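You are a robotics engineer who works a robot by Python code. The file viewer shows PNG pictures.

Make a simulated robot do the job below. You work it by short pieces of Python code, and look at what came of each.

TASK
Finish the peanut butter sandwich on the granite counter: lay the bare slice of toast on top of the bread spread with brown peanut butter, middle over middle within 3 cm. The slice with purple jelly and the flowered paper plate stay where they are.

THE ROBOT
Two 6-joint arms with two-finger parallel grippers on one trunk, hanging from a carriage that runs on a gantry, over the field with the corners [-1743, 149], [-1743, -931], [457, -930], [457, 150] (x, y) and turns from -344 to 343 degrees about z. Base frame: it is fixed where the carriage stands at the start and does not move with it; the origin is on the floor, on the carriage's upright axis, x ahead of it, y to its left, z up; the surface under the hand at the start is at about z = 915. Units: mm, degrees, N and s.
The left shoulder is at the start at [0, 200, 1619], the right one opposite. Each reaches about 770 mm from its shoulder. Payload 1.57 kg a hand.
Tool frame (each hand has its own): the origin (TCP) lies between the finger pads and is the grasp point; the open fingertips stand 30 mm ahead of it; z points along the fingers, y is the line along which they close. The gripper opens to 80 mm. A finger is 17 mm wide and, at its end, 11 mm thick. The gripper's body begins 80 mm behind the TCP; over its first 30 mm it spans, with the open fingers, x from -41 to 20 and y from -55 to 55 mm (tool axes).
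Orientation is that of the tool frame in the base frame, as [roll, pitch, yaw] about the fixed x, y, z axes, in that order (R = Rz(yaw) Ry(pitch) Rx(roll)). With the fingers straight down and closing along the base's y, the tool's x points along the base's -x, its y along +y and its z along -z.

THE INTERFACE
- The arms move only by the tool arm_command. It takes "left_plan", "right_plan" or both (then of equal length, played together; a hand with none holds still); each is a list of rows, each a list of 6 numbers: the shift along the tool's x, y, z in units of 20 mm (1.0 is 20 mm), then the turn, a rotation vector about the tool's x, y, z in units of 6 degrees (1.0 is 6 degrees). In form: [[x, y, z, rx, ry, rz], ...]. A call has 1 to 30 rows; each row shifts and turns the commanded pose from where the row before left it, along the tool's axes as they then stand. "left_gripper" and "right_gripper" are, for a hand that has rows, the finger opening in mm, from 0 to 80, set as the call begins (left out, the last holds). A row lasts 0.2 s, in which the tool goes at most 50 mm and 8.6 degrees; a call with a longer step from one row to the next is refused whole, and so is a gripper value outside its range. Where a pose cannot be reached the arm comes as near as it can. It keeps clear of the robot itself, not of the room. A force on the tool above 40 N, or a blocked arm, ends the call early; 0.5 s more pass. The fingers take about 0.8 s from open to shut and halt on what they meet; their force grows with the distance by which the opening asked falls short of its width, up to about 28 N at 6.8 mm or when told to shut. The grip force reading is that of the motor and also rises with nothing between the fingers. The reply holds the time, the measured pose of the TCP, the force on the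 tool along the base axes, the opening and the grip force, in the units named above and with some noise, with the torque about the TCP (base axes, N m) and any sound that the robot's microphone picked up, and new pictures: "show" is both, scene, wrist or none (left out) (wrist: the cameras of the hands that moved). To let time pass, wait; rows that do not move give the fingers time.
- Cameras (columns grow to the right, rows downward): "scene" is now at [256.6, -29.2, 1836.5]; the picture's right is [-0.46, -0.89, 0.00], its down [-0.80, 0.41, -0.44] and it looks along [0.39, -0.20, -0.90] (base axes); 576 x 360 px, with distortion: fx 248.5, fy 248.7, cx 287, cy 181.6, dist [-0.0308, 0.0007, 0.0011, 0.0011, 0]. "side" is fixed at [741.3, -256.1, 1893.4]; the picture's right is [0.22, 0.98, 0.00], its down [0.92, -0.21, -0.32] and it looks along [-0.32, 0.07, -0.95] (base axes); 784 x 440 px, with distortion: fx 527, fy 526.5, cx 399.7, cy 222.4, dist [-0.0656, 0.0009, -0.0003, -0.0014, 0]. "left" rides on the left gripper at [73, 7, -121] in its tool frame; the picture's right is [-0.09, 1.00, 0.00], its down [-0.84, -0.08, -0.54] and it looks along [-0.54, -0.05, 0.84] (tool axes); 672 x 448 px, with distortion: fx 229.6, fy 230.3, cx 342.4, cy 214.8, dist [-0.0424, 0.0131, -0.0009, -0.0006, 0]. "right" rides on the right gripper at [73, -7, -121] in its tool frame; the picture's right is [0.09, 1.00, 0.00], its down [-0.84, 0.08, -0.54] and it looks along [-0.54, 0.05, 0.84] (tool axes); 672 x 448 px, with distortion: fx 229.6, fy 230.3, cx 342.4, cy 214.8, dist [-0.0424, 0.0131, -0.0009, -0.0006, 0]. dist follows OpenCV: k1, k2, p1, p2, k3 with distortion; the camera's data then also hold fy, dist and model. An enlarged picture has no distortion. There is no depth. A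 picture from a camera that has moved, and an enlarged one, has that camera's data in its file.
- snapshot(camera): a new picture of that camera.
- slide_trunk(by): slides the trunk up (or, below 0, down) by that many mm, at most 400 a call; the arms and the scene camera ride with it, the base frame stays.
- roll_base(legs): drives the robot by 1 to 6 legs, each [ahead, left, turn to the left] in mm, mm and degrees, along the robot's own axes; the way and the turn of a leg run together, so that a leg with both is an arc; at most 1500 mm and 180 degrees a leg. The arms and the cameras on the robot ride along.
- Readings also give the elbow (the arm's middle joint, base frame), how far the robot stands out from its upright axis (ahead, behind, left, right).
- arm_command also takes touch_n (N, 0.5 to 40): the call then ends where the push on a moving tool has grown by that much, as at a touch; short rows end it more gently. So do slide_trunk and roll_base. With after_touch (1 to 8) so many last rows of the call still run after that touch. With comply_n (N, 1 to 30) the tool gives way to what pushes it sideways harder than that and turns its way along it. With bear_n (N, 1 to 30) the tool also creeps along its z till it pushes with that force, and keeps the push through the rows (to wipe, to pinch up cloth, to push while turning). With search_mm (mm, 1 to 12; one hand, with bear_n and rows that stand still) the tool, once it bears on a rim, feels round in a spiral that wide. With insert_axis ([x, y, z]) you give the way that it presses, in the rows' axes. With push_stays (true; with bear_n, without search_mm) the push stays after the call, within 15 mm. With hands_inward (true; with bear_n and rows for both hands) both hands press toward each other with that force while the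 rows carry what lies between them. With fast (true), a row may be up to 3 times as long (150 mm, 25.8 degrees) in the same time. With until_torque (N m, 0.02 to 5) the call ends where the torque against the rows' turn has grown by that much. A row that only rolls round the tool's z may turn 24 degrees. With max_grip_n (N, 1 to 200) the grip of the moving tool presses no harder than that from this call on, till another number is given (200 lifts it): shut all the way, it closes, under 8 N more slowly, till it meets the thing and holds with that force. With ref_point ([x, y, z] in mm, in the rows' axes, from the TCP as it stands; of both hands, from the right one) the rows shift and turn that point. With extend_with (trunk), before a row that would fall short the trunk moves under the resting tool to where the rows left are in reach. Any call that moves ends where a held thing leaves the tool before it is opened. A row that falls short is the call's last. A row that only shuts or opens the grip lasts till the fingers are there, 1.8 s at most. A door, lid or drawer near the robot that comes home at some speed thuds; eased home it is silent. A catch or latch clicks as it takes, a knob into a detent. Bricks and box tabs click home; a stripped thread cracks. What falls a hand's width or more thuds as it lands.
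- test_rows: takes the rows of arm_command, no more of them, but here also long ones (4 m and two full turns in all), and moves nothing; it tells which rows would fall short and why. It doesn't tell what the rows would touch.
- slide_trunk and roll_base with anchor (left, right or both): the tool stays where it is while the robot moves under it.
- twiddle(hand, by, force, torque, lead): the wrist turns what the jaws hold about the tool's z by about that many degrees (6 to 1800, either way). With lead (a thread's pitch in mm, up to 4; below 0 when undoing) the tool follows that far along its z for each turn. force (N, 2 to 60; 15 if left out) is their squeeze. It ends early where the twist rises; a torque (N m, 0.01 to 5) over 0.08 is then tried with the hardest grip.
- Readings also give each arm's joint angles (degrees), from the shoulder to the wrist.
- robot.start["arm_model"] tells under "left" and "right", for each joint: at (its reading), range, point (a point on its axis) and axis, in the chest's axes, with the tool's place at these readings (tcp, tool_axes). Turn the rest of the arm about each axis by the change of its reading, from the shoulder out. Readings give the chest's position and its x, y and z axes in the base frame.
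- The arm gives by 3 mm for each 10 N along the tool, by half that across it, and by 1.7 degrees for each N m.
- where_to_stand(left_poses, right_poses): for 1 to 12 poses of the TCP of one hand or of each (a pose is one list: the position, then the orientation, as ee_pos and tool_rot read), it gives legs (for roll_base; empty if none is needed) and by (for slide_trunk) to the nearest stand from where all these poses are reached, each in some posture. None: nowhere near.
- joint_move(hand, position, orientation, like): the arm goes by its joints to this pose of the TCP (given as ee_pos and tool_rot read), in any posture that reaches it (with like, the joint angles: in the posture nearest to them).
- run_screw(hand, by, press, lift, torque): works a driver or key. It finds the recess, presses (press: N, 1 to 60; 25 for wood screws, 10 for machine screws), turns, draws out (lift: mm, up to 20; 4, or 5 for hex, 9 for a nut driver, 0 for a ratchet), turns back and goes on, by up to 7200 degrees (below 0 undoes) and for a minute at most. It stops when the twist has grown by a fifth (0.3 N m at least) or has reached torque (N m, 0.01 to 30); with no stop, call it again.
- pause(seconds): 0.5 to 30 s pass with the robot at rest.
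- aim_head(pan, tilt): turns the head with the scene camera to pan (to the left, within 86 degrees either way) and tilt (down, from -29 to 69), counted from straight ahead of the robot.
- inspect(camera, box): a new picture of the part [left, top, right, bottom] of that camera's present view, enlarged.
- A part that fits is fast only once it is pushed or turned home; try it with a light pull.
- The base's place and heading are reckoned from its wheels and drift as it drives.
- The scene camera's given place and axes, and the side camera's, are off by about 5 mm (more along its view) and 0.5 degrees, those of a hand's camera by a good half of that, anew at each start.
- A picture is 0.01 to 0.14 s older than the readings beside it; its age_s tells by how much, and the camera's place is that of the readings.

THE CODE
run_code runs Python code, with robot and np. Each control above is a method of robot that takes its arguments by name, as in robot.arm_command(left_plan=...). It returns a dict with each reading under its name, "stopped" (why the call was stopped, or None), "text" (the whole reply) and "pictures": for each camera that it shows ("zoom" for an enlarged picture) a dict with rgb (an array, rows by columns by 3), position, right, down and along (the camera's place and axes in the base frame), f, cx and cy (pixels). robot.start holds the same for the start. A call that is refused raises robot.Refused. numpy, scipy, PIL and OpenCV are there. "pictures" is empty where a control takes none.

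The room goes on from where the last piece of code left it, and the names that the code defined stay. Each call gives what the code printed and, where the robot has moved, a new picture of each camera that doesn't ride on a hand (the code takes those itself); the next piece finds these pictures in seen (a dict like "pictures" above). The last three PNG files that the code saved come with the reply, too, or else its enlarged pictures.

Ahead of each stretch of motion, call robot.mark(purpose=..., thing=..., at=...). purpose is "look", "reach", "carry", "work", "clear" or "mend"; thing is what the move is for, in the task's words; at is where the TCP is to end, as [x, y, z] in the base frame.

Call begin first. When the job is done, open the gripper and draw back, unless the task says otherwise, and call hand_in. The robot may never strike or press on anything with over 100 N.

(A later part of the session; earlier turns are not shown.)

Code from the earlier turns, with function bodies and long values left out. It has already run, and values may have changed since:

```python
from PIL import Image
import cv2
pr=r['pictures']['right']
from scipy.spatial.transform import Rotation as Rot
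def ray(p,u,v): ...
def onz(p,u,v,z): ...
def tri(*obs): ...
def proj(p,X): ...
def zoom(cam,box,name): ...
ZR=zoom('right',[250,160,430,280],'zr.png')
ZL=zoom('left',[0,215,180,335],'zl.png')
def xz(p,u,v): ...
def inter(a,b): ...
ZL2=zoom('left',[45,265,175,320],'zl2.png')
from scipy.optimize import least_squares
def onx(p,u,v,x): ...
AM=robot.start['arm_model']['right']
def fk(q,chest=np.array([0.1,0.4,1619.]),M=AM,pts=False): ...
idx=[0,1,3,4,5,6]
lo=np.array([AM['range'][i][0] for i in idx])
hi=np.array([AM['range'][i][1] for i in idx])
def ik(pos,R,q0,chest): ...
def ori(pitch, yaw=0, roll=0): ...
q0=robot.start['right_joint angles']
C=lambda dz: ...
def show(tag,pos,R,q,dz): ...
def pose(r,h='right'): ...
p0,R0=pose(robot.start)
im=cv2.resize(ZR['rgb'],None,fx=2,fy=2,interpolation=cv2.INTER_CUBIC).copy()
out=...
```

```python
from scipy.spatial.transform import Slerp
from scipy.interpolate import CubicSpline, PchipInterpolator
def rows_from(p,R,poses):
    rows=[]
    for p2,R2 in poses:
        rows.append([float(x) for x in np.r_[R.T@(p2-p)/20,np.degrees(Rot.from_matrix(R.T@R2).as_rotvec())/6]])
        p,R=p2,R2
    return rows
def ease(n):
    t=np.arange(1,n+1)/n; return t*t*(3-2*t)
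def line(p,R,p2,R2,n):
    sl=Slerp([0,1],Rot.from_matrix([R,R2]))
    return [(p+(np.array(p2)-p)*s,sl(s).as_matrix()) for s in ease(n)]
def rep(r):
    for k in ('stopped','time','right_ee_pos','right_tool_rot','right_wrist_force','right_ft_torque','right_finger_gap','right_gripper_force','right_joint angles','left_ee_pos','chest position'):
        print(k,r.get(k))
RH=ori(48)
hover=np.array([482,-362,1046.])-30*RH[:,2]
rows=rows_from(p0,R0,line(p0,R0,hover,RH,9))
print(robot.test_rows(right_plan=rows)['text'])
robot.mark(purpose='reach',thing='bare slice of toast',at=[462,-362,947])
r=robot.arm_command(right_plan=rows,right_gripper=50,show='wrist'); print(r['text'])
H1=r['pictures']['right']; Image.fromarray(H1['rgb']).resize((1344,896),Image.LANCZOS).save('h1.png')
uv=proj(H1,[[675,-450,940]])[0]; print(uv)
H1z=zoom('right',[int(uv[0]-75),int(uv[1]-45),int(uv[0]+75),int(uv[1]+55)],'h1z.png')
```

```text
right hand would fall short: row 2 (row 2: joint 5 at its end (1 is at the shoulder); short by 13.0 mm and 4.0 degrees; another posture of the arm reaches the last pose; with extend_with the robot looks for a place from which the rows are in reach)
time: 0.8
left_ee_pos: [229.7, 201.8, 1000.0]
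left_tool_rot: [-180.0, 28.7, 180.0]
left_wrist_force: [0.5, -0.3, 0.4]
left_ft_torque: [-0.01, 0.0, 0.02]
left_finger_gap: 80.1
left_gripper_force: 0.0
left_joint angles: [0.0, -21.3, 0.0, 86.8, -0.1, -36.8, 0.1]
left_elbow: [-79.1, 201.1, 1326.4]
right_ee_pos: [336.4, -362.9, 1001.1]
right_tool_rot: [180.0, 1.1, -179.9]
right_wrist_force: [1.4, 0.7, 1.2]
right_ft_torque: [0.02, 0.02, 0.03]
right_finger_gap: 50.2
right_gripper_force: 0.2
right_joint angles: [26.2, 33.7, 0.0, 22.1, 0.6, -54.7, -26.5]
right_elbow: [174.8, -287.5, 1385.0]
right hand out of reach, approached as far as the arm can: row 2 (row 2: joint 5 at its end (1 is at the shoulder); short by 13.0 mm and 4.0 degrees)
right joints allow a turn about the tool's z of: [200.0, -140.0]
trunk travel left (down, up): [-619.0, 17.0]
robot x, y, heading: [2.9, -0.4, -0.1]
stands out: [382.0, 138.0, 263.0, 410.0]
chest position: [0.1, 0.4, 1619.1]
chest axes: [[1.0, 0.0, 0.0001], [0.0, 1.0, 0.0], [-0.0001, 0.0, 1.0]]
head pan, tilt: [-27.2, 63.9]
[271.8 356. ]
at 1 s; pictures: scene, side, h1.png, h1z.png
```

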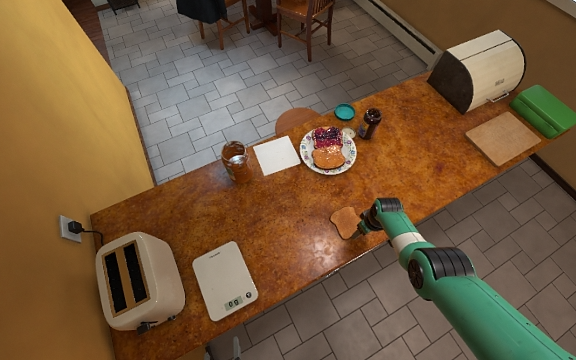

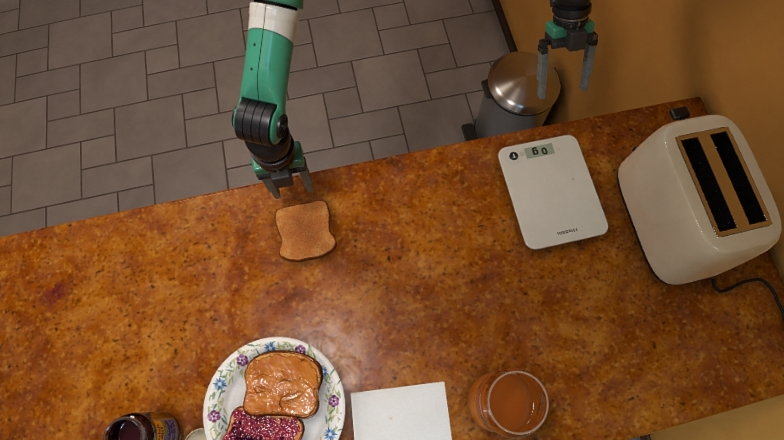

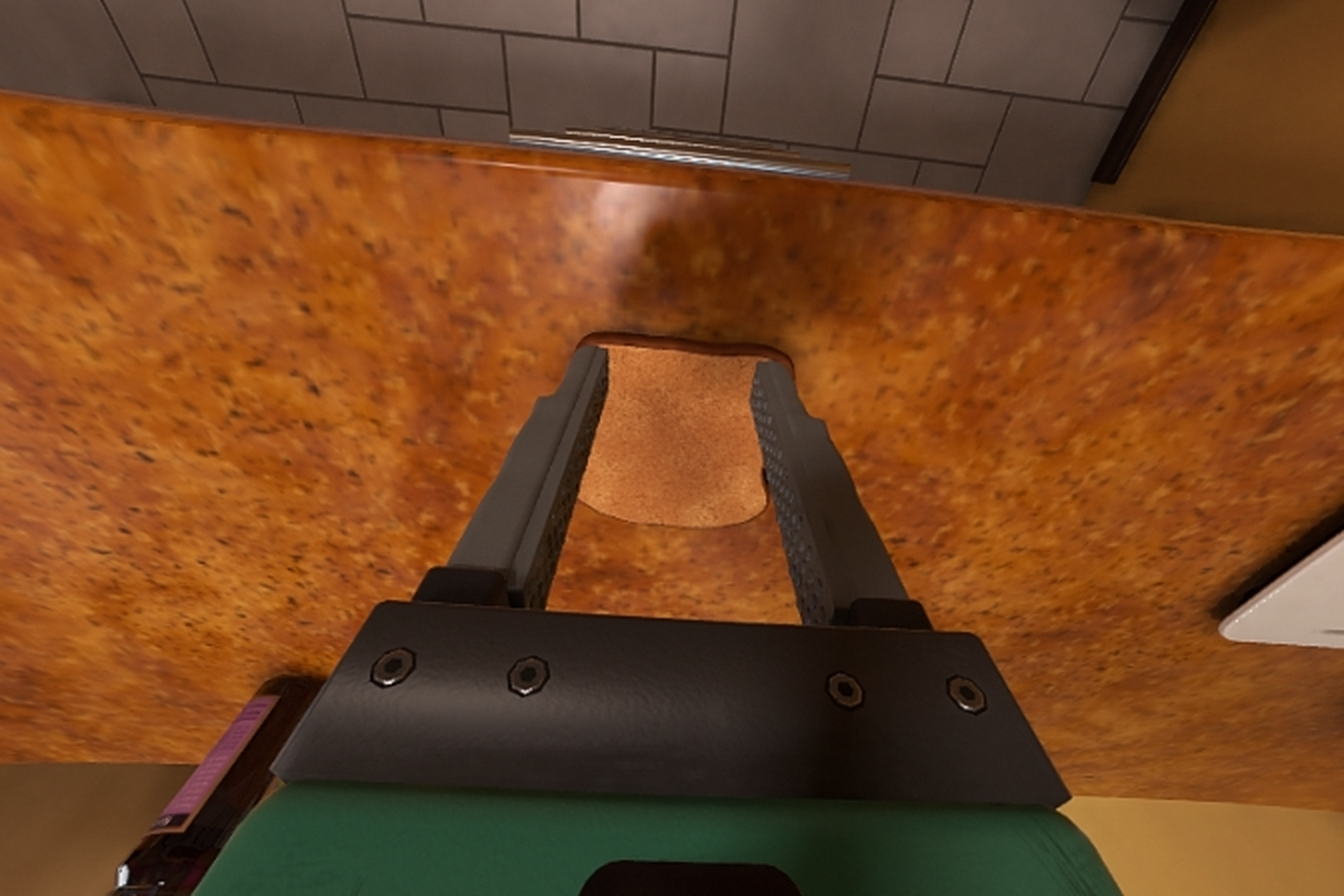

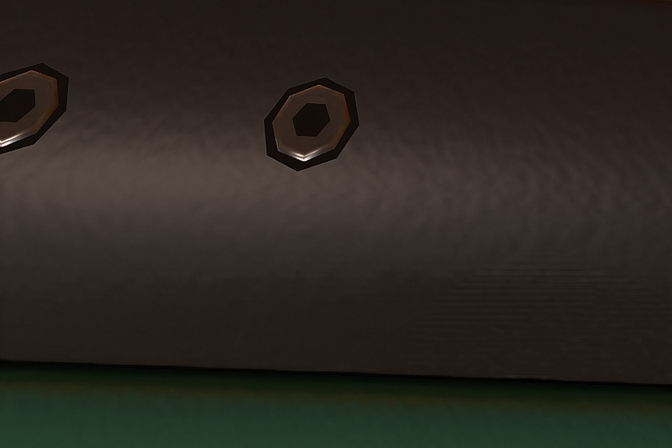

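```python
def jpath(r,p2,R2,n):
    p,R=pose(r); ch=np.array(r['chest position'])
    qa,_=ik(p,R,r['right_joint angles'],ch); qb,e=ik(np.array(p2,float),R2,qa,ch)
    print(qa,qb,e)
    return [fk(qa+(qb-qa)*s,ch) for s in ease(n)]
poses=jpath(r,hover,RH,9)
for p,R in poses: print(p,Rot.from_matrix(R).as_euler('xyz',degrees=True))
rows=rows_from(*pose(r),poses)
t=robot.test_rows(right_plan=rows); print(t)
if 'fall short' not in t['text'] or 'no row' in t['text'].lower():
    r=robot.arm_command(right_plan=rows,show='wrist'); rep(r)
    H1=r['pictures']['right']; Image.fromarray(H1['rgb']).resize((1344,896),Image.LANCZOS).save('h1.png')
    uv=proj(H1,[[675,-450,940]])[0]; print(uv)
    H1z=zoom('right',[int(uv[0]-75),int(uv[1]-45),int(uv[0]+75),int(uv[1]+55)],'h1z.png')
```

```text
[ 26.3  33.5   0.   22.4   0.6 -55.  -26.7] [ 27.6  21.8   0.   47.4  32.6 -35.1 -48.9] 4.767170567190333e-13
[ 341.9 -362.1 1000.8] [ 179.7    2.4 -179.8]
[ 355.5 -359.7 1002.2] [ 179.     6.3 -179.6]
[ 374.8 -357.1 1006.2] [ 178.4   11.8 -179.5]
[ 396.7 -355.4 1014.1] [ 178.    18.4 -179.5]
[ 418.2 -355.3 1025.8] [ 178.1   25.3 -179.5]
[ 436.6 -356.7 1039.9] [ 178.5   31.7 -179.7]
[ 450.5 -359.  1053.7] [ 179.2   37.1 -179.8]
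[ 459.  -361.1 1064.2] [ 179.7   40.7 -180. ]
[ 461.9 -362.  1068.3] [180.  42. 180.]
{'stopped': None, 'text': 'every row is in reach', 'every row is in reach': '', 'pictures': {}}
stopped None
time 3.1
right_ee_pos [463.8, -363.0, 1068.6]
right_tool_rot [-179.9, 42.2, 180.0]
right_wrist_force [-0.5, -1.1, -0.6]
right_ft_torque [-0.02, 0.03, -0.01]
right_finger_gap 50.2
right_gripper_force 0.1
right_joint angles [27.4, 22.6, 0.0, 45.8, 33.4, -34.2, -49.6]
left_ee_pos [229.6, 201.8, 1000.0]
chest position [0.1, 0.4, 1619.0]
[285.7 165.6]
at 3 s; pictures: scene, side, h1.png, h1z.png
```

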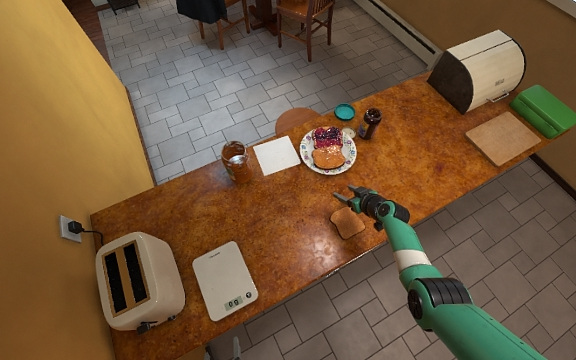

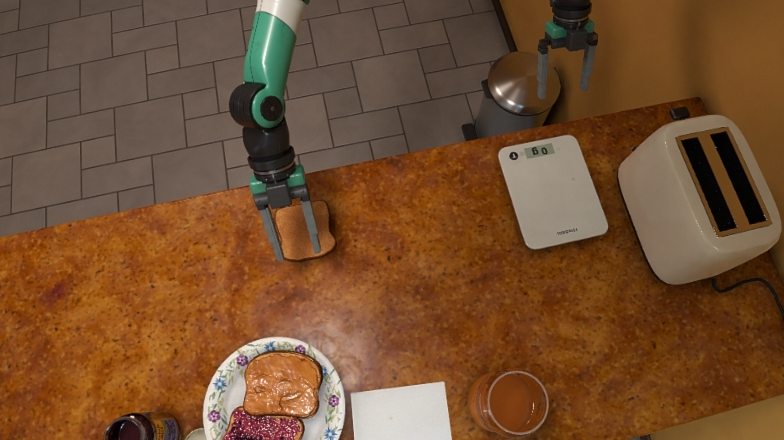

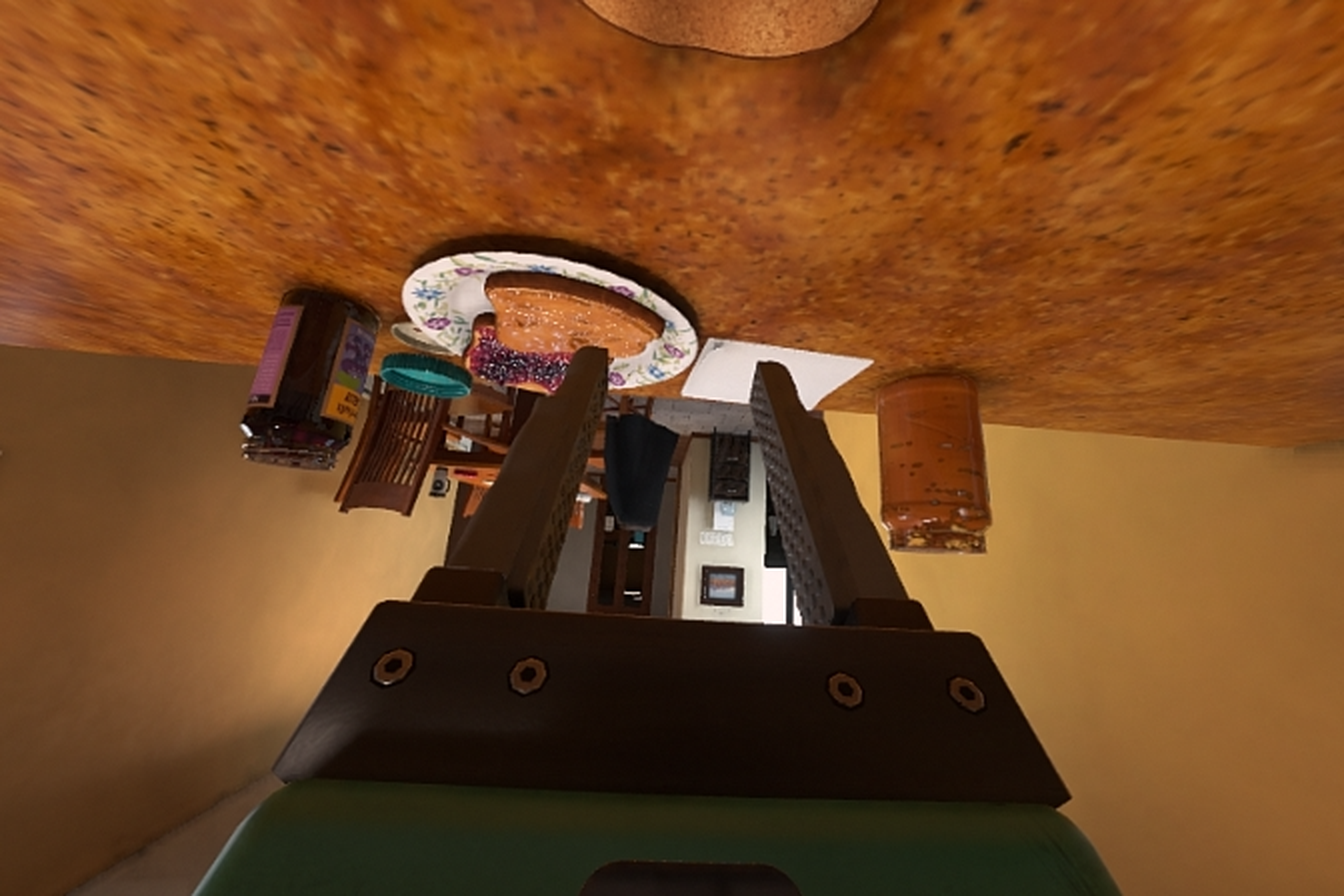

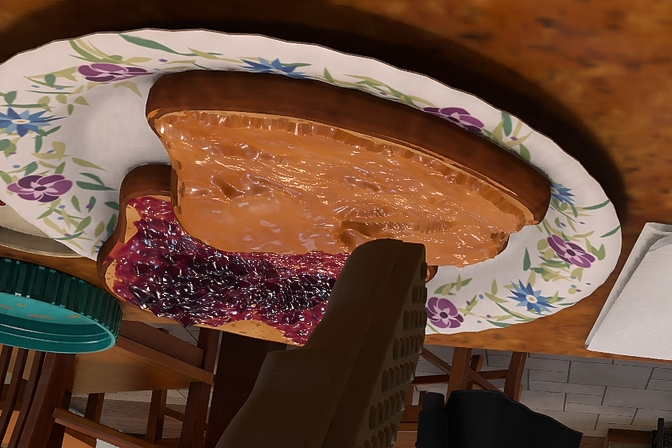

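```python
def ortho(p,z,x0,x1,y0,y1,s=1.0):
    xs=np.arange(x1,x0,-s);ys=np.arange(y1,y0,-s)
    X,Y=np.meshgrid(xs,ys,indexing='ij')
    uv=proj(p,np.stack([X.ravel(),Y.ravel(),np.full(X.size,float(z))],1)).reshape(X.shape+(2,)).astype(np.float32)
    return cv2.remap(p['rgb'],uv[...,0],uv[...,1],cv2.INTER_CUBIC)
def g(a):
    a=cv2.cvtColor(a,cv2.COLOR_RGB2GRAY).astype(np.float32); return cv2.GaussianBlur(a,(0,0),1.5)-cv2.GaussianBlur(a,(0,0),12)
for z in (905,910,915,920,925):
    o=[]
    for box in ((470,530,-410,-320),(440,500,-600,-540),(450,510,-190,-130)):
        a=g(ortho(pr,z,*box,s=.5)); b=g(ortho(H1,z,box[0]-10,box[1]+10,box[2]-10,box[3]+10,s=.5))
        m=cv2.matchTemplate(b,a,cv2.TM_CCOEFF_NORMED); _,mx,_,loc=cv2.minMaxLoc(m); o.append((round(mx,2),(loc[1]-20)/2,(loc[0]-20)/2))
    print(z,o)
print([onz(H1,u/2,v/2,926) for u,v in ((620,31),(680,46),(770,58),(850,35))])
print('left hand clearance: fingertip x',(lambda P:P[0]+P[1]@np.array([-8.5,0,30]))(pose(r,'left')))
```

```text
905 [(0.66, 10.0, 0.0), (0.12, -6.0, 5.5), (0.31, 5.5, 0.5)]
910 [(0.6, 8.5, 0.0), (0.14, -8.0, 8.5), (0.31, 4.0, 1.0)]
915 [(0.95, 3.0, 0.0), (0.17, -9.0, 8.0), (0.34, 2.5, 1.0)]
920 [(0.95, 1.5, 0.0), (0.18, 1.0, -1.0), (0.38, 1.0, 1.5)]
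925 [(0.97, 0.0, 0.0), (0.23, -0.5, -1.5), (0.35, 0.0, 1.5)]
[array([ 452.6, -396.8,  926. ]), array([ 455.5, -374.5,  926. ]), array([ 455.9, -340. ,  926. ]), array([ 444.6, -313.5,  926. ])]
left hand clearance: fingertip x [251.5 201.8 977.8]
at 3 s; pictures: none, as the robot has not moved
```

```python
r=robot.slide_trunk(by=-121); rep(r)
H2=robot.snapshot(camera='right')['pictures']['right']; Image.fromarray(H2['rgb']).resize((1344,896),Image.LANCZOS).save('h2.png')
H2z=zoom('right',[250,110,430,230],'h2z.png')
sc=robot.snapshot(camera='scene')['pictures']['scene']; uv=proj(sc,[[420,-362,930]])[0]
zoom('scene',[int(uv[0]-48),int(uv[1]-30),int(uv[0]+48),int(uv[1]+30)],'s2.png');
```

```text
stopped None
time 5.3
right_ee_pos [464.9, -363.4, 947.9]
right_tool_rot [-179.9, 42.2, 180.0]
right_wrist_force [0.0, -0.5, -0.1]
right_ft_torque [-0.01, 0.02, 0.02]
right_finger_gap 50.2
right_gripper_force 0.1
right_joint angles [27.5, 22.5, 0.0, 46.0, 33.3, -34.2, -49.5]
left_ee_pos [228.8, 199.8, 878.6]
chest position [-0.6, -0.1, 1498.6]
at 5 s; pictures: scene, side, h2.png, h2z.png, s2.png
```

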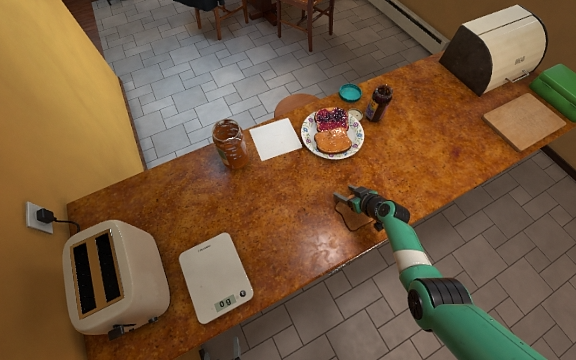

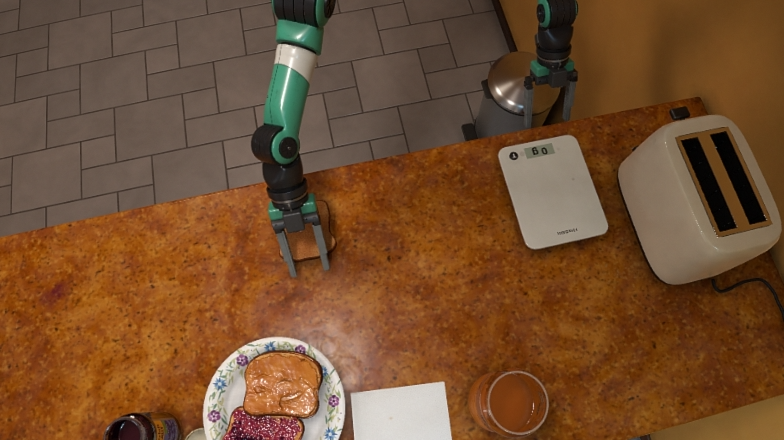

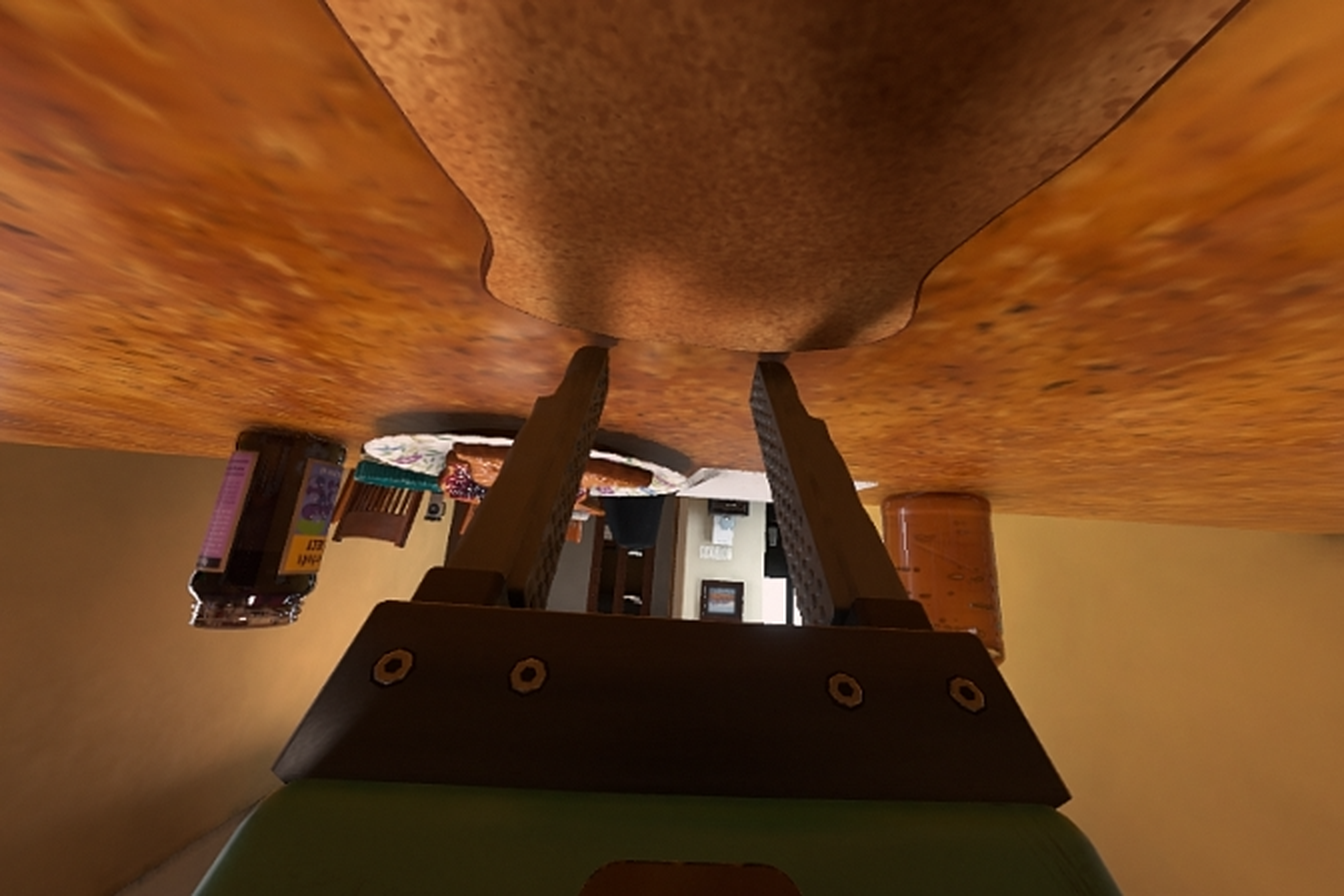

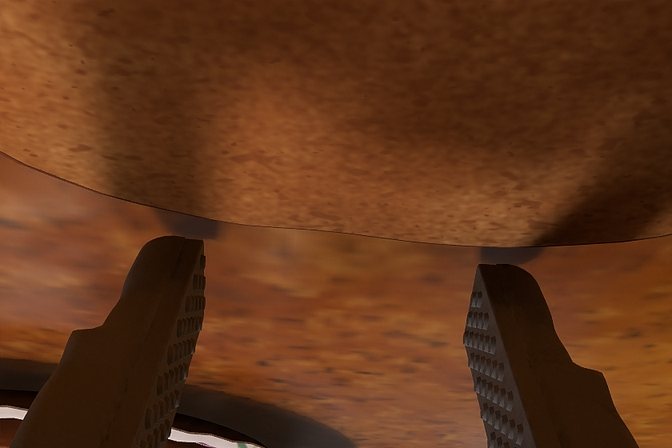

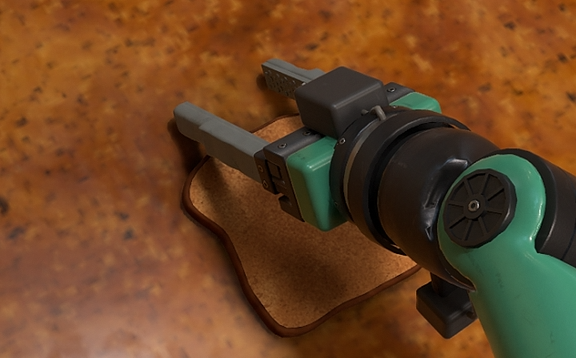

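```python
def cor(p,d=3.0):
    q=dict(p); q['position']=np.array(p['position'])+d*np.array(p['along']); return q
print('far top edge',inter(xz(cor(H1),362,26.5),xz(cor(H2z),340,233)), inter(xz(cor(ZR),315,404),xz(cor(H2z),340,233)))
p,R=pose(r); print('tip low corner',p+R@np.array([8.5,25,30]), proj(cor(H2z),[p+R@np.array([8.5,25,30]),p+R@np.array([8.5,-25,30])]))
for z in (911,913,915,917,919):
    o=[]
    for box in ((400,470,-510,-440),(400,470,-285,-215)):
        a=g(ortho(cor(H2),z,*box,s=.5)); b=g(ortho(cor(pr),z,box[0]-15,box[1]+15,box[2]-15,box[3]+15,s=.5))
        m=cv2.matchTemplate(b,a,cv2.TM_CCOEFF_NORMED); _,mx,_,loc=cv2.minMaxLoc(m); o.append((round(mx,2),(loc[1]-30)/2,(loc[0]-30)/2))
    print(z,o)
for z in (924,926,928):
    print(z,'waist',onz(cor(H2),492/2,245/2,z),onz(cor(H2),922/2,282/2,z),'|',onz(cor(ZR),163,272,z),onz(cor(ZR),483,305,z))
```

```text
far top edge [458.9 925.4] [461.  924.4]
tip low corner [ 478.8 -338.5  919.9] [[472.8 264.1]
 [207.5 241.6]]
911 [(0.17, -15.0, -13.0), (0.28, 2.0, 4.0)]
913 [(0.13, -0.5, -1.0), (0.25, 0.5, 2.0)]
915 [(0.12, -2.5, 0.0), (0.21, -0.5, 0.0)]
917 [(0.12, -4.0, 1.5), (0.19, -2.0, -1.5)]
919 [(0.11, -6.0, 4.5), (0.17, -3.5, -3.5)]
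924 waist [ 420.7 -409.   924. ] [ 419.  -312.6  924. ] | [ 412.8 -408.5  924. ] [ 416.3 -315.4  924. ]
926 waist [ 417.8 -407.7  926. ] [ 416.2 -314.4  926. ] | [ 411.2 -408.1  926. ] [ 414.7 -315.9  926. ]
928 waist [ 415.  -406.4  928. ] [ 413.4 -316.2  928. ] | [ 409.6 -407.7  928. ] [ 413.1 -316.5  928. ]
at 5 s; pictures: none, as the robot has not moved
```

```python
def go(poses,r,**kw):
    rows=rows_from(*pose(r),poses)
    t=robot.test_rows(right_plan=rows)
    assert 'every row is in reach' in t['text'], t['text']
    r=robot.arm_command(right_plan=rows,**kw); rep(r)
    for ln in r['text'].split('\n'):
        if 'sound' in ln or 'heard' in ln or 'reach' in ln: print(ln)
    return r
def look(X,name,cam='scene',w=48):
    sc=robot.snapshot(camera=cam)['pictures'][cam]; uv=proj(sc,[X])[0]; H,W=sc['rgb'].shape[:2]; h=w*H/W
    return zoom(cam,[max(0,int(uv[0]-w)),max(0,int(uv[1]-h)),min(W,int(uv[0]+w)),min(H,int(uv[1]+h))],name)
def wrist(name):
    H=robot.snapshot(camera='right')['pictures']['right']; Image.fromarray(H['rgb']).resize((1344,896),Image.LANCZOS).save(name); return H
p,R=pose(r)
poses=[(p+np.array([-117*s,1.0*min(1,s*10),-2.0*min(1,(i+1)/3)]),R) for i,s in enumerate(ease(15))]
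robot.mark(purpose='work',thing='bare slice of toast',at=[round(float(x)) for x in poses[-1][0]])
r=go(poses,r)
H3=wrist('h3.png'); S3=look([300,-362,925],'s3.png'); D3=look([300,-362,925],'d3.png','side',90)
```

```text
stopped None
time 8.7
right_ee_pos [348.7, -362.0, 947.9]
right_tool_rot [-179.9, 42.3, 179.9]
right_wrist_force [1.5, -0.5, 0.0]
right_ft_torque [0.01, 0.0, 0.01]
right_finger_gap 50.2
right_gripper_force 0.5
right_joint angles [39.2, -0.1, 0.0, 77.8, 34.8, -48.1, -56.0]
left_ee_pos [229.0, 199.7, 878.3]
chest position [-0.5, -0.1, 1498.6]
at 9 s; pictures: scene, side, h3.png, s3.png, d3.png
```

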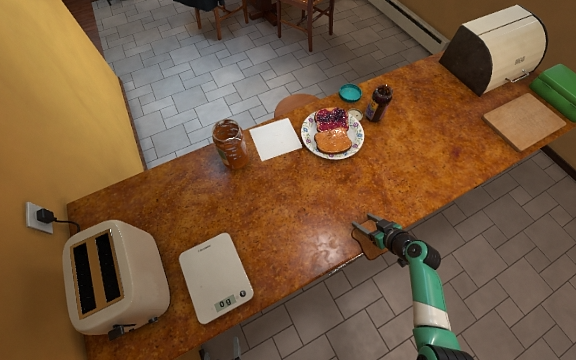

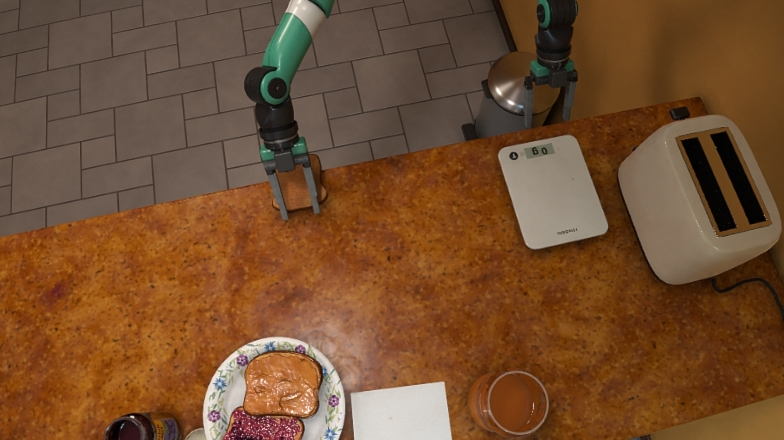

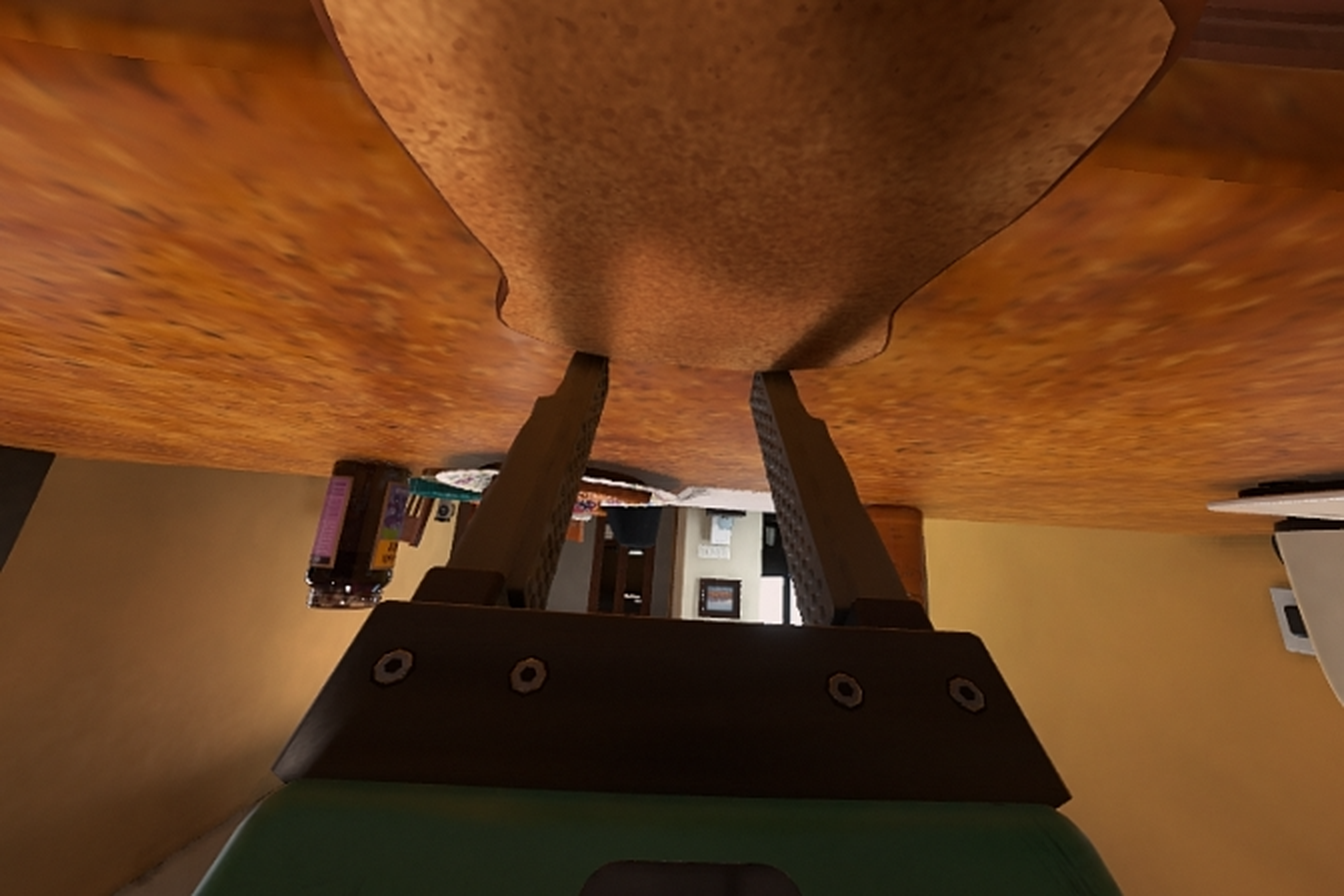

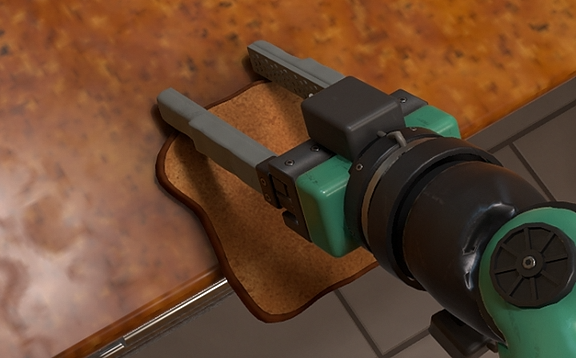

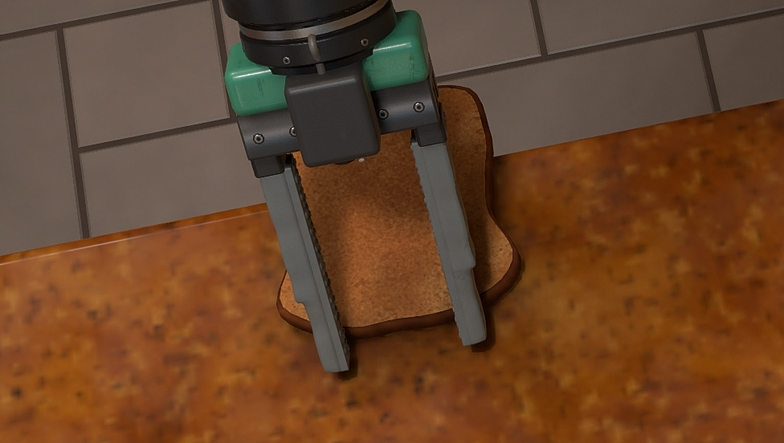

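```python
print('side: near',onz(D3,450,86,925),'edge',onz(D3,500,156,913),'far',onz(D3,390,324,926))
print('scene: near',onz(S3,330,289,924),'edge',onz(S3,210,286,905),onz(S3,210,268,914))
print('hand: corner',onz(cor(H3),1175/2,25/2,926),'edge',onz(cor(H3),1200/2,180/2,914),onz(cor(H3),200/2,65/2,914), 'waist',onz(cor(H3),506/2,283/2,926),onz(cor(H3),892/2,316/2,926))
ch=np.array(r['chest position']); p,R=pose(r)
qa,_=ik(p,R,r['right_joint angles'],ch)
PRE=np.array([205,-362,1000.]); RP=ori(3,0,-90)
qb,e=ik(PRE,RP,[97,0,0,55,-92,95,-20],ch); print(qa,qb,e)
HP=np.array([[sx*8.5,sy*38,z] for sx in (-1,1) for sy in (-1,1) for z in (30,0,-40)]+[[x,sy*55,z] for x in (-41,20) for sy in (-1,1) for z in (-70,-110)]+[[x,y,z] for x,z in ((92,-108),(104,-130)) for y in (-30,16)])
def clear(pos,Rt):
    W=pos+HP@Rt.T
    return np.hypot(np.maximum(0,240-W[:,0]),np.maximum(0,W[:,2]-927))
N=20; ss=np.r_[0,ease(N)]
B=[p,p+np.array([5,0,55]),PRE+np.array([70,0,10]),PRE]
des=np.array([(1-s)**3*B[0]+3*s*(1-s)**2*B[1]+3*s*s*(1-s)*B[2]+s**3*B[3] for s in ss])
def unpack(x):
    Q=np.zeros((N+1,7));Q[0]=qa;Q[-1]=qb;Q[1:-1][:,idx]=x.reshape(N-1,6);return Q
def cost(x):
    Q=unpack(x); F=[fk(q,ch) for q in Q]
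    Qe=np.vstack([Q[:1],Q,Q[-1:]])
    res=[(np.diff(Qe,2,axis=0)*6).ravel()]
    w=np.r_[[3,3,2,1.5],np.ones(N-3)*.5]
    res.append(((np.array([f[0] for f in F])-des)*w[:,None]).ravel())
    res.append(np.concatenate([np.degrees(Rot.from_matrix(F[i][1].T@F[i+1][1]).as_rotvec())*3 for i in range(N)]))
    return np.concatenate(res)
x0=np.array([(qa+(qb-qa)*s)[idx] for s in ss[1:-1]]).ravel()
sol=least_squares(cost,x0,bounds=(np.tile(lo+3,N-1),np.tile(hi-3,N-1)),max_nfev=25)
Q=unpack(sol.x); poses=[fk(q,ch) for q in Q[1:]]
rows=rows_from(p,R,poses)
for q,(pp,RR),row in zip(Q[1:],poses,rows):
    z=RR[:,2]; print(q[idx].round(0),pp.round(0),'pitch %.0f yaw %.0f'%(-np.degrees(np.arcsin(z[2])),np.degrees(np.arctan2(z[1],z[0]))),'step %.1f'%(np.linalg.norm(row[3:])*6),'clear %.0f %.0f'%(clear(pp,RR)[:12].min(),clear(pp,RR)[12:].min()))
print(robot.test_rows(right_plan=rows)['text'])
```

```text
side: near [ 235.4 -325.8  925. ] edge [ 270.4 -309.8  913. ] far [ 347.8 -372.2  926. ]
scene: near [ 243.6 -349.6  924. ] edge [ 274.2 -300.7  905. ] [ 281.8 -303.1  914. ]
hand: corner [ 250.  -313.8  926. ] edge [ 278.7 -271.1  914. ] [ 278.6 -449.8  914. ] waist [ 318.2 -409.1  926. ] [ 316.9 -312.5  926. ]
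[ 39.3  -0.2   0.   78.3  34.5 -48.3 -55.6] [ 96.8  -4.2   0.   52.2 -96.8  93.  -42.4] 3.43078025313232e-12
[ 38.  -1.  80.  32. -46. -55.] [ 349. -362.  949.] pitch 47 yaw -3 step 3.2 clear 0 50
[ 36.  -3.  81.  29. -41. -55.] [ 350. -362.  952.] pitch 46 yaw -8 step 5.0 clear 0 49
[ 33.  -5.  83.  24. -35. -53.] [ 350. -362.  956.] pitch 44 yaw -14 step 6.1 clear 0 49
[ 30.  -7.  84.  19. -29. -51.] [ 350. -362.  962.] pitch 40 yaw -18 step 6.7 clear 0 47
[ 28.  -9.  84.  12. -21. -49.] [ 348. -362.  968.] pitch 36 yaw -22 step 7.0 clear 1 44
[ 26. -11.  83.   5. -13. -46.] [ 343. -363.  975.] pitch 31 yaw -25 step 7.1 clear 6 40
[ 26. -13.  81.  -3.  -4. -43.] [ 336. -364.  981.] pitch 26 yaw -26 step 7.1 clear 11 37
[ 27. -14.  79. -11.   5. -40.] [ 326. -364.  987.] pitch 21 yaw -26 step 7.0 clear 17 33
[ 31. -16.  76. -20.  14. -37.] [ 314. -365.  992.] pitch 16 yaw -26 step 6.6 clear 22 30
[ 36. -16.  73. -29.  23. -35.] [ 302. -364.  996.] pitch 12 yaw -25 step 6.2 clear 27 28
[ 42. -17.  70. -38.  33. -33.] [ 289. -364.  999.] pitch 9 yaw -23 step 5.6 clear 30 32
[ 50. -16.  67. -46.  42. -33.] [ 277. -362. 1000.] pitch 6 yaw -21 step 5.1 clear 32 40
[ 59. -16.  64. -55.  51. -32.] [ 266. -362. 1000.] pitch 4 yaw -19 step 4.7 clear 33 47
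[ 68. -14.  62. -64.  60. -33.] [ 256. -361. 1000.] pitch 3 yaw -16 step 4.5 clear 33 52
[ 76. -13.  59. -71.  68. -34.] [ 246. -361. 1000.] pitch 2 yaw -14 step 4.4 clear 33 60
[ 83. -11.  57. -79.  76. -36.] [ 236. -362.  999.] pitch 2 yaw -11 step 4.4 clear 33 71
[ 89.  -9.  55. -85.  82. -38.] [ 225. -362.  999.] pitch 2 yaw -8 step 4.4 clear 32 83
[ 93.  -7.  53. -90.  87. -40.] [ 216. -362.  999.] pitch 2 yaw -5 step 4.2 clear 33 95
[ 96.  -5.  53. -94.  91. -41.] [ 209. -362. 1000.] pitch 3 yaw -2 step 3.7 clear 33 104
[ 97.  -4.  52. -97.  93. -42.] [ 205. -362. 1000.] pitch 3 yaw -0 step 2.5 clear 34 110
every row is in reach
at 9 s; pictures: scene, side
```

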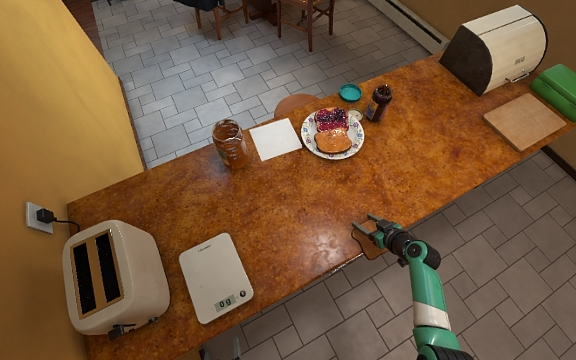

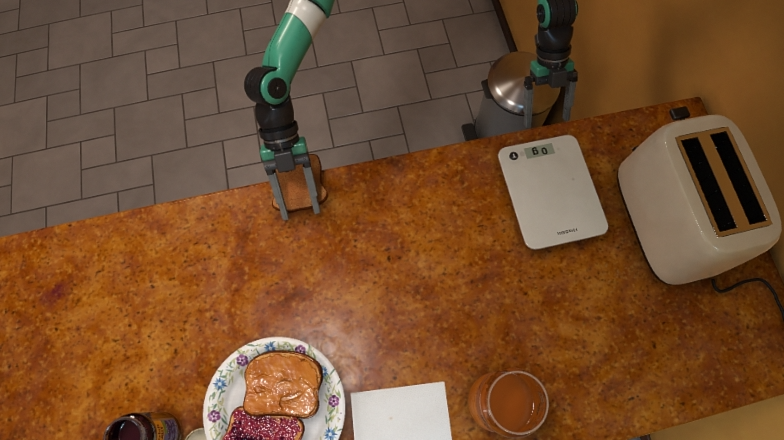

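```python
fix=[qa]
for d,pt in (([2.5,0,3],47),([6,0,12],45),([8,0,25],42)):
    q,e=ik(p+np.array(d),ori(pt,-(47-pt)*0.8),fix[-1],ch); fix.append(q)
N=21; M=N-4
B=[p+np.array([8,0,25]),p+np.array([10,0,70]),PRE+np.array([60,0,15]),PRE]
tt=np.linspace(0,1,N-2); ss=np.sin(tt*np.pi/2)
des=np.array([(1-s)**3*B[0]+3*s*(1-s)**2*B[1]+3*s*s*(1-s)*B[2]+s**3*B[3] for s in ss])
def unpack(x):
    Q=np.zeros((N+1,7));Q[:4]=fix;Q[-1]=qb;Q[4:-1][:,idx]=x.reshape(M,6);return Q
def cost(x):
    Q=unpack(x); F=[fk(q,ch) for q in Q]
    Qe=np.vstack([Q,Q[-1:]])
    return np.concatenate([(np.diff(Qe,2,axis=0)*6).ravel(),((np.array([f[0] for f in F[3:]])-des)*np.array([.25,.5,.6])).ravel()]+[np.degrees(Rot.from_matrix(F[i][1].T@F[i+1][1]).as_rotvec())*3 for i in range(3,N)])
x0=np.array([(fix[-1]+(qb-fix[-1])*s)[idx] for s in tt[1:-1]]).ravel()
sol=least_squares(cost,x0,bounds=(np.tile(lo+2,M),np.tile(hi-3,M)),max_nfev=25)
Q=unpack(sol.x); poses=[fk(q,ch) for q in Q[1:]]
rows=rows_from(p,R,poses)
for q,(pp,RR),row in zip(Q[1:],poses,rows):
    z=RR[:,2]; print(q[idx].round(0),pp.round(0),'pitch %.0f yaw %.0f'%(-np.degrees(np.arcsin(z[2])),np.degrees(np.arctan2(z[1],z[0]))),'step %.1f'%(np.linalg.norm(row[3:])*6),'clear %.0f %.0f'%(clear(pp,RR)[:12].min(),clear(pp,RR)[12:].min()))
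print(robot.test_rows(right_plan=rows)['text'])
```

```text
[ 39.  -0.  78.  35. -48. -56.] [ 351. -362.  951.] pitch 47 yaw -0 step 0.7 clear 0 50
[ 39.  -1.  81.  36. -47. -55.] [ 355. -362.  960.] pitch 45 yaw -2 step 2.6 clear 6 51
[ 38.  -3.  84.  37. -44. -53.] [ 357. -362.  973.] pitch 42 yaw -4 step 3.8 clear 20 55
[ 36.  -6.  87.  34. -40. -51.] [ 358. -362.  983.] pitch 40 yaw -8 step 4.5 clear 28 58
[ 34.  -8.  90.  30. -34. -50.] [ 356. -362.  991.] pitch 37 yaw -13 step 6.0 clear 34 60
[ 31. -11.  91.  24. -27. -48.] [ 350. -362.  997.] pitch 34 yaw -18 step 6.9 clear 36 61
[ 29. -14.  92.  17. -19. -45.] [ 339. -363. 1001.] pitch 30 yaw -23 step 7.3 clear 38 64
[ 28. -17.  91.   9. -10. -43.] [ 325. -364. 1004.] pitch 26 yaw -26 step 7.5 clear 39 65
[ 28. -19.  89.  -0.  -1. -40.] [ 308. -365. 1006.] pitch 21 yaw -28 step 7.5 clear 39 57
[ 31. -21.  86. -10.   8. -37.] [ 291. -366. 1007.] pitch 17 yaw -29 step 7.3 clear 40 50
[ 35. -22.  82. -19.  18. -35.] [ 276. -365. 1008.] pitch 13 yaw -29 step 6.9 clear 40 49
[ 41. -22.  78. -29.  28. -33.] [ 264. -363. 1008.] pitch 10 yaw -28 step 6.5 clear 40 53
[ 49. -22.  73. -39.  38. -32.] [ 256. -361. 1007.] pitch 7 yaw -26 step 6.0 clear 39 58
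[ 57. -20.  69. -49.  47. -31.] [ 251. -359. 1006.] pitch 5 yaw -24 step 5.8 clear 38 60
[ 66. -18.  65. -58.  56. -32.] [ 247. -359. 1004.] pitch 3 yaw -20 step 5.6 clear 37 59
[ 74. -15.  61. -67.  65. -33.] [ 242. -360. 1002.] pitch 2 yaw -17 step 5.6 clear 35 62
[ 81. -13.  58. -76.  73. -35.] [ 235. -361. 1001.] pitch 2 yaw -13 step 5.5 clear 34 69
[ 88. -10.  56. -83.  80. -37.] [ 227. -362. 1000.] pitch 2 yaw -9 step 5.4 clear 33 80
[ 92.  -7.  54. -89.  86. -39.] [ 218. -362.  999.] pitch 2 yaw -6 step 5.1 clear 33 92
[ 95.  -5.  53. -94.  91. -41.] [ 210. -362. 1000.] pitch 3 yaw -2 step 4.4 clear 33 103
[ 97.  -4.  52. -97.  93. -42.] [ 205. -362. 1000.] pitch 3 yaw -0 step 3.0 clear 34 110
every row is in reach
at 9 s; pictures: scene, side
```

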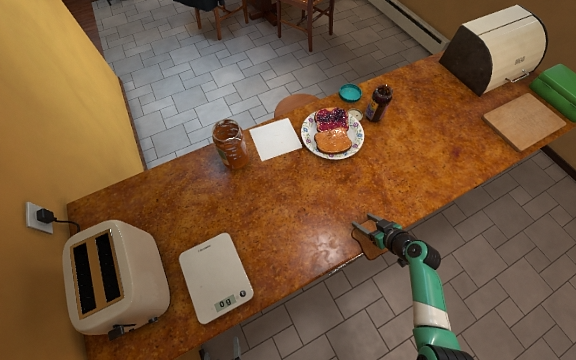

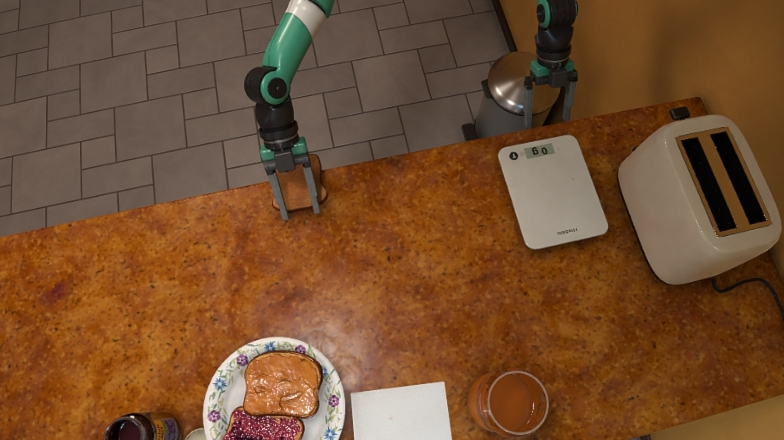

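```python
robot.mark(purpose='reach',thing='bare slice of toast',at=[240,-362,921])
r=go(poses,r); print(r['right_elbow'],r['stands out'])
H4=wrist('h4.png'); S4=look([290,-362,925],'s4.png'); D4=look([290,-362,925],'d4.png','side',90)
```

```text
stopped None
time 13.3
right_ee_pos [203.5, -361.2, 996.3]
right_tool_rot [-93.0, 0.0, -90.0]
right_wrist_force [0.3, -0.5, 0.6]
right_ft_torque [-0.01, -0.03, 0.02]
right_finger_gap 50.2
right_gripper_force 0.1
right_joint angles [97.5, -3.7, 0.0, 50.6, -97.3, 93.2, -43.4]
left_ee_pos [228.9, 199.8, 878.3]
chest position [-0.6, -0.1, 1498.6]
[-1.3, -212.0, 1191.5] [292.0, 138.0, 263.0, 458.0]
at 13 s; pictures: scene, side, h4.png, s4.png, d4.png
```

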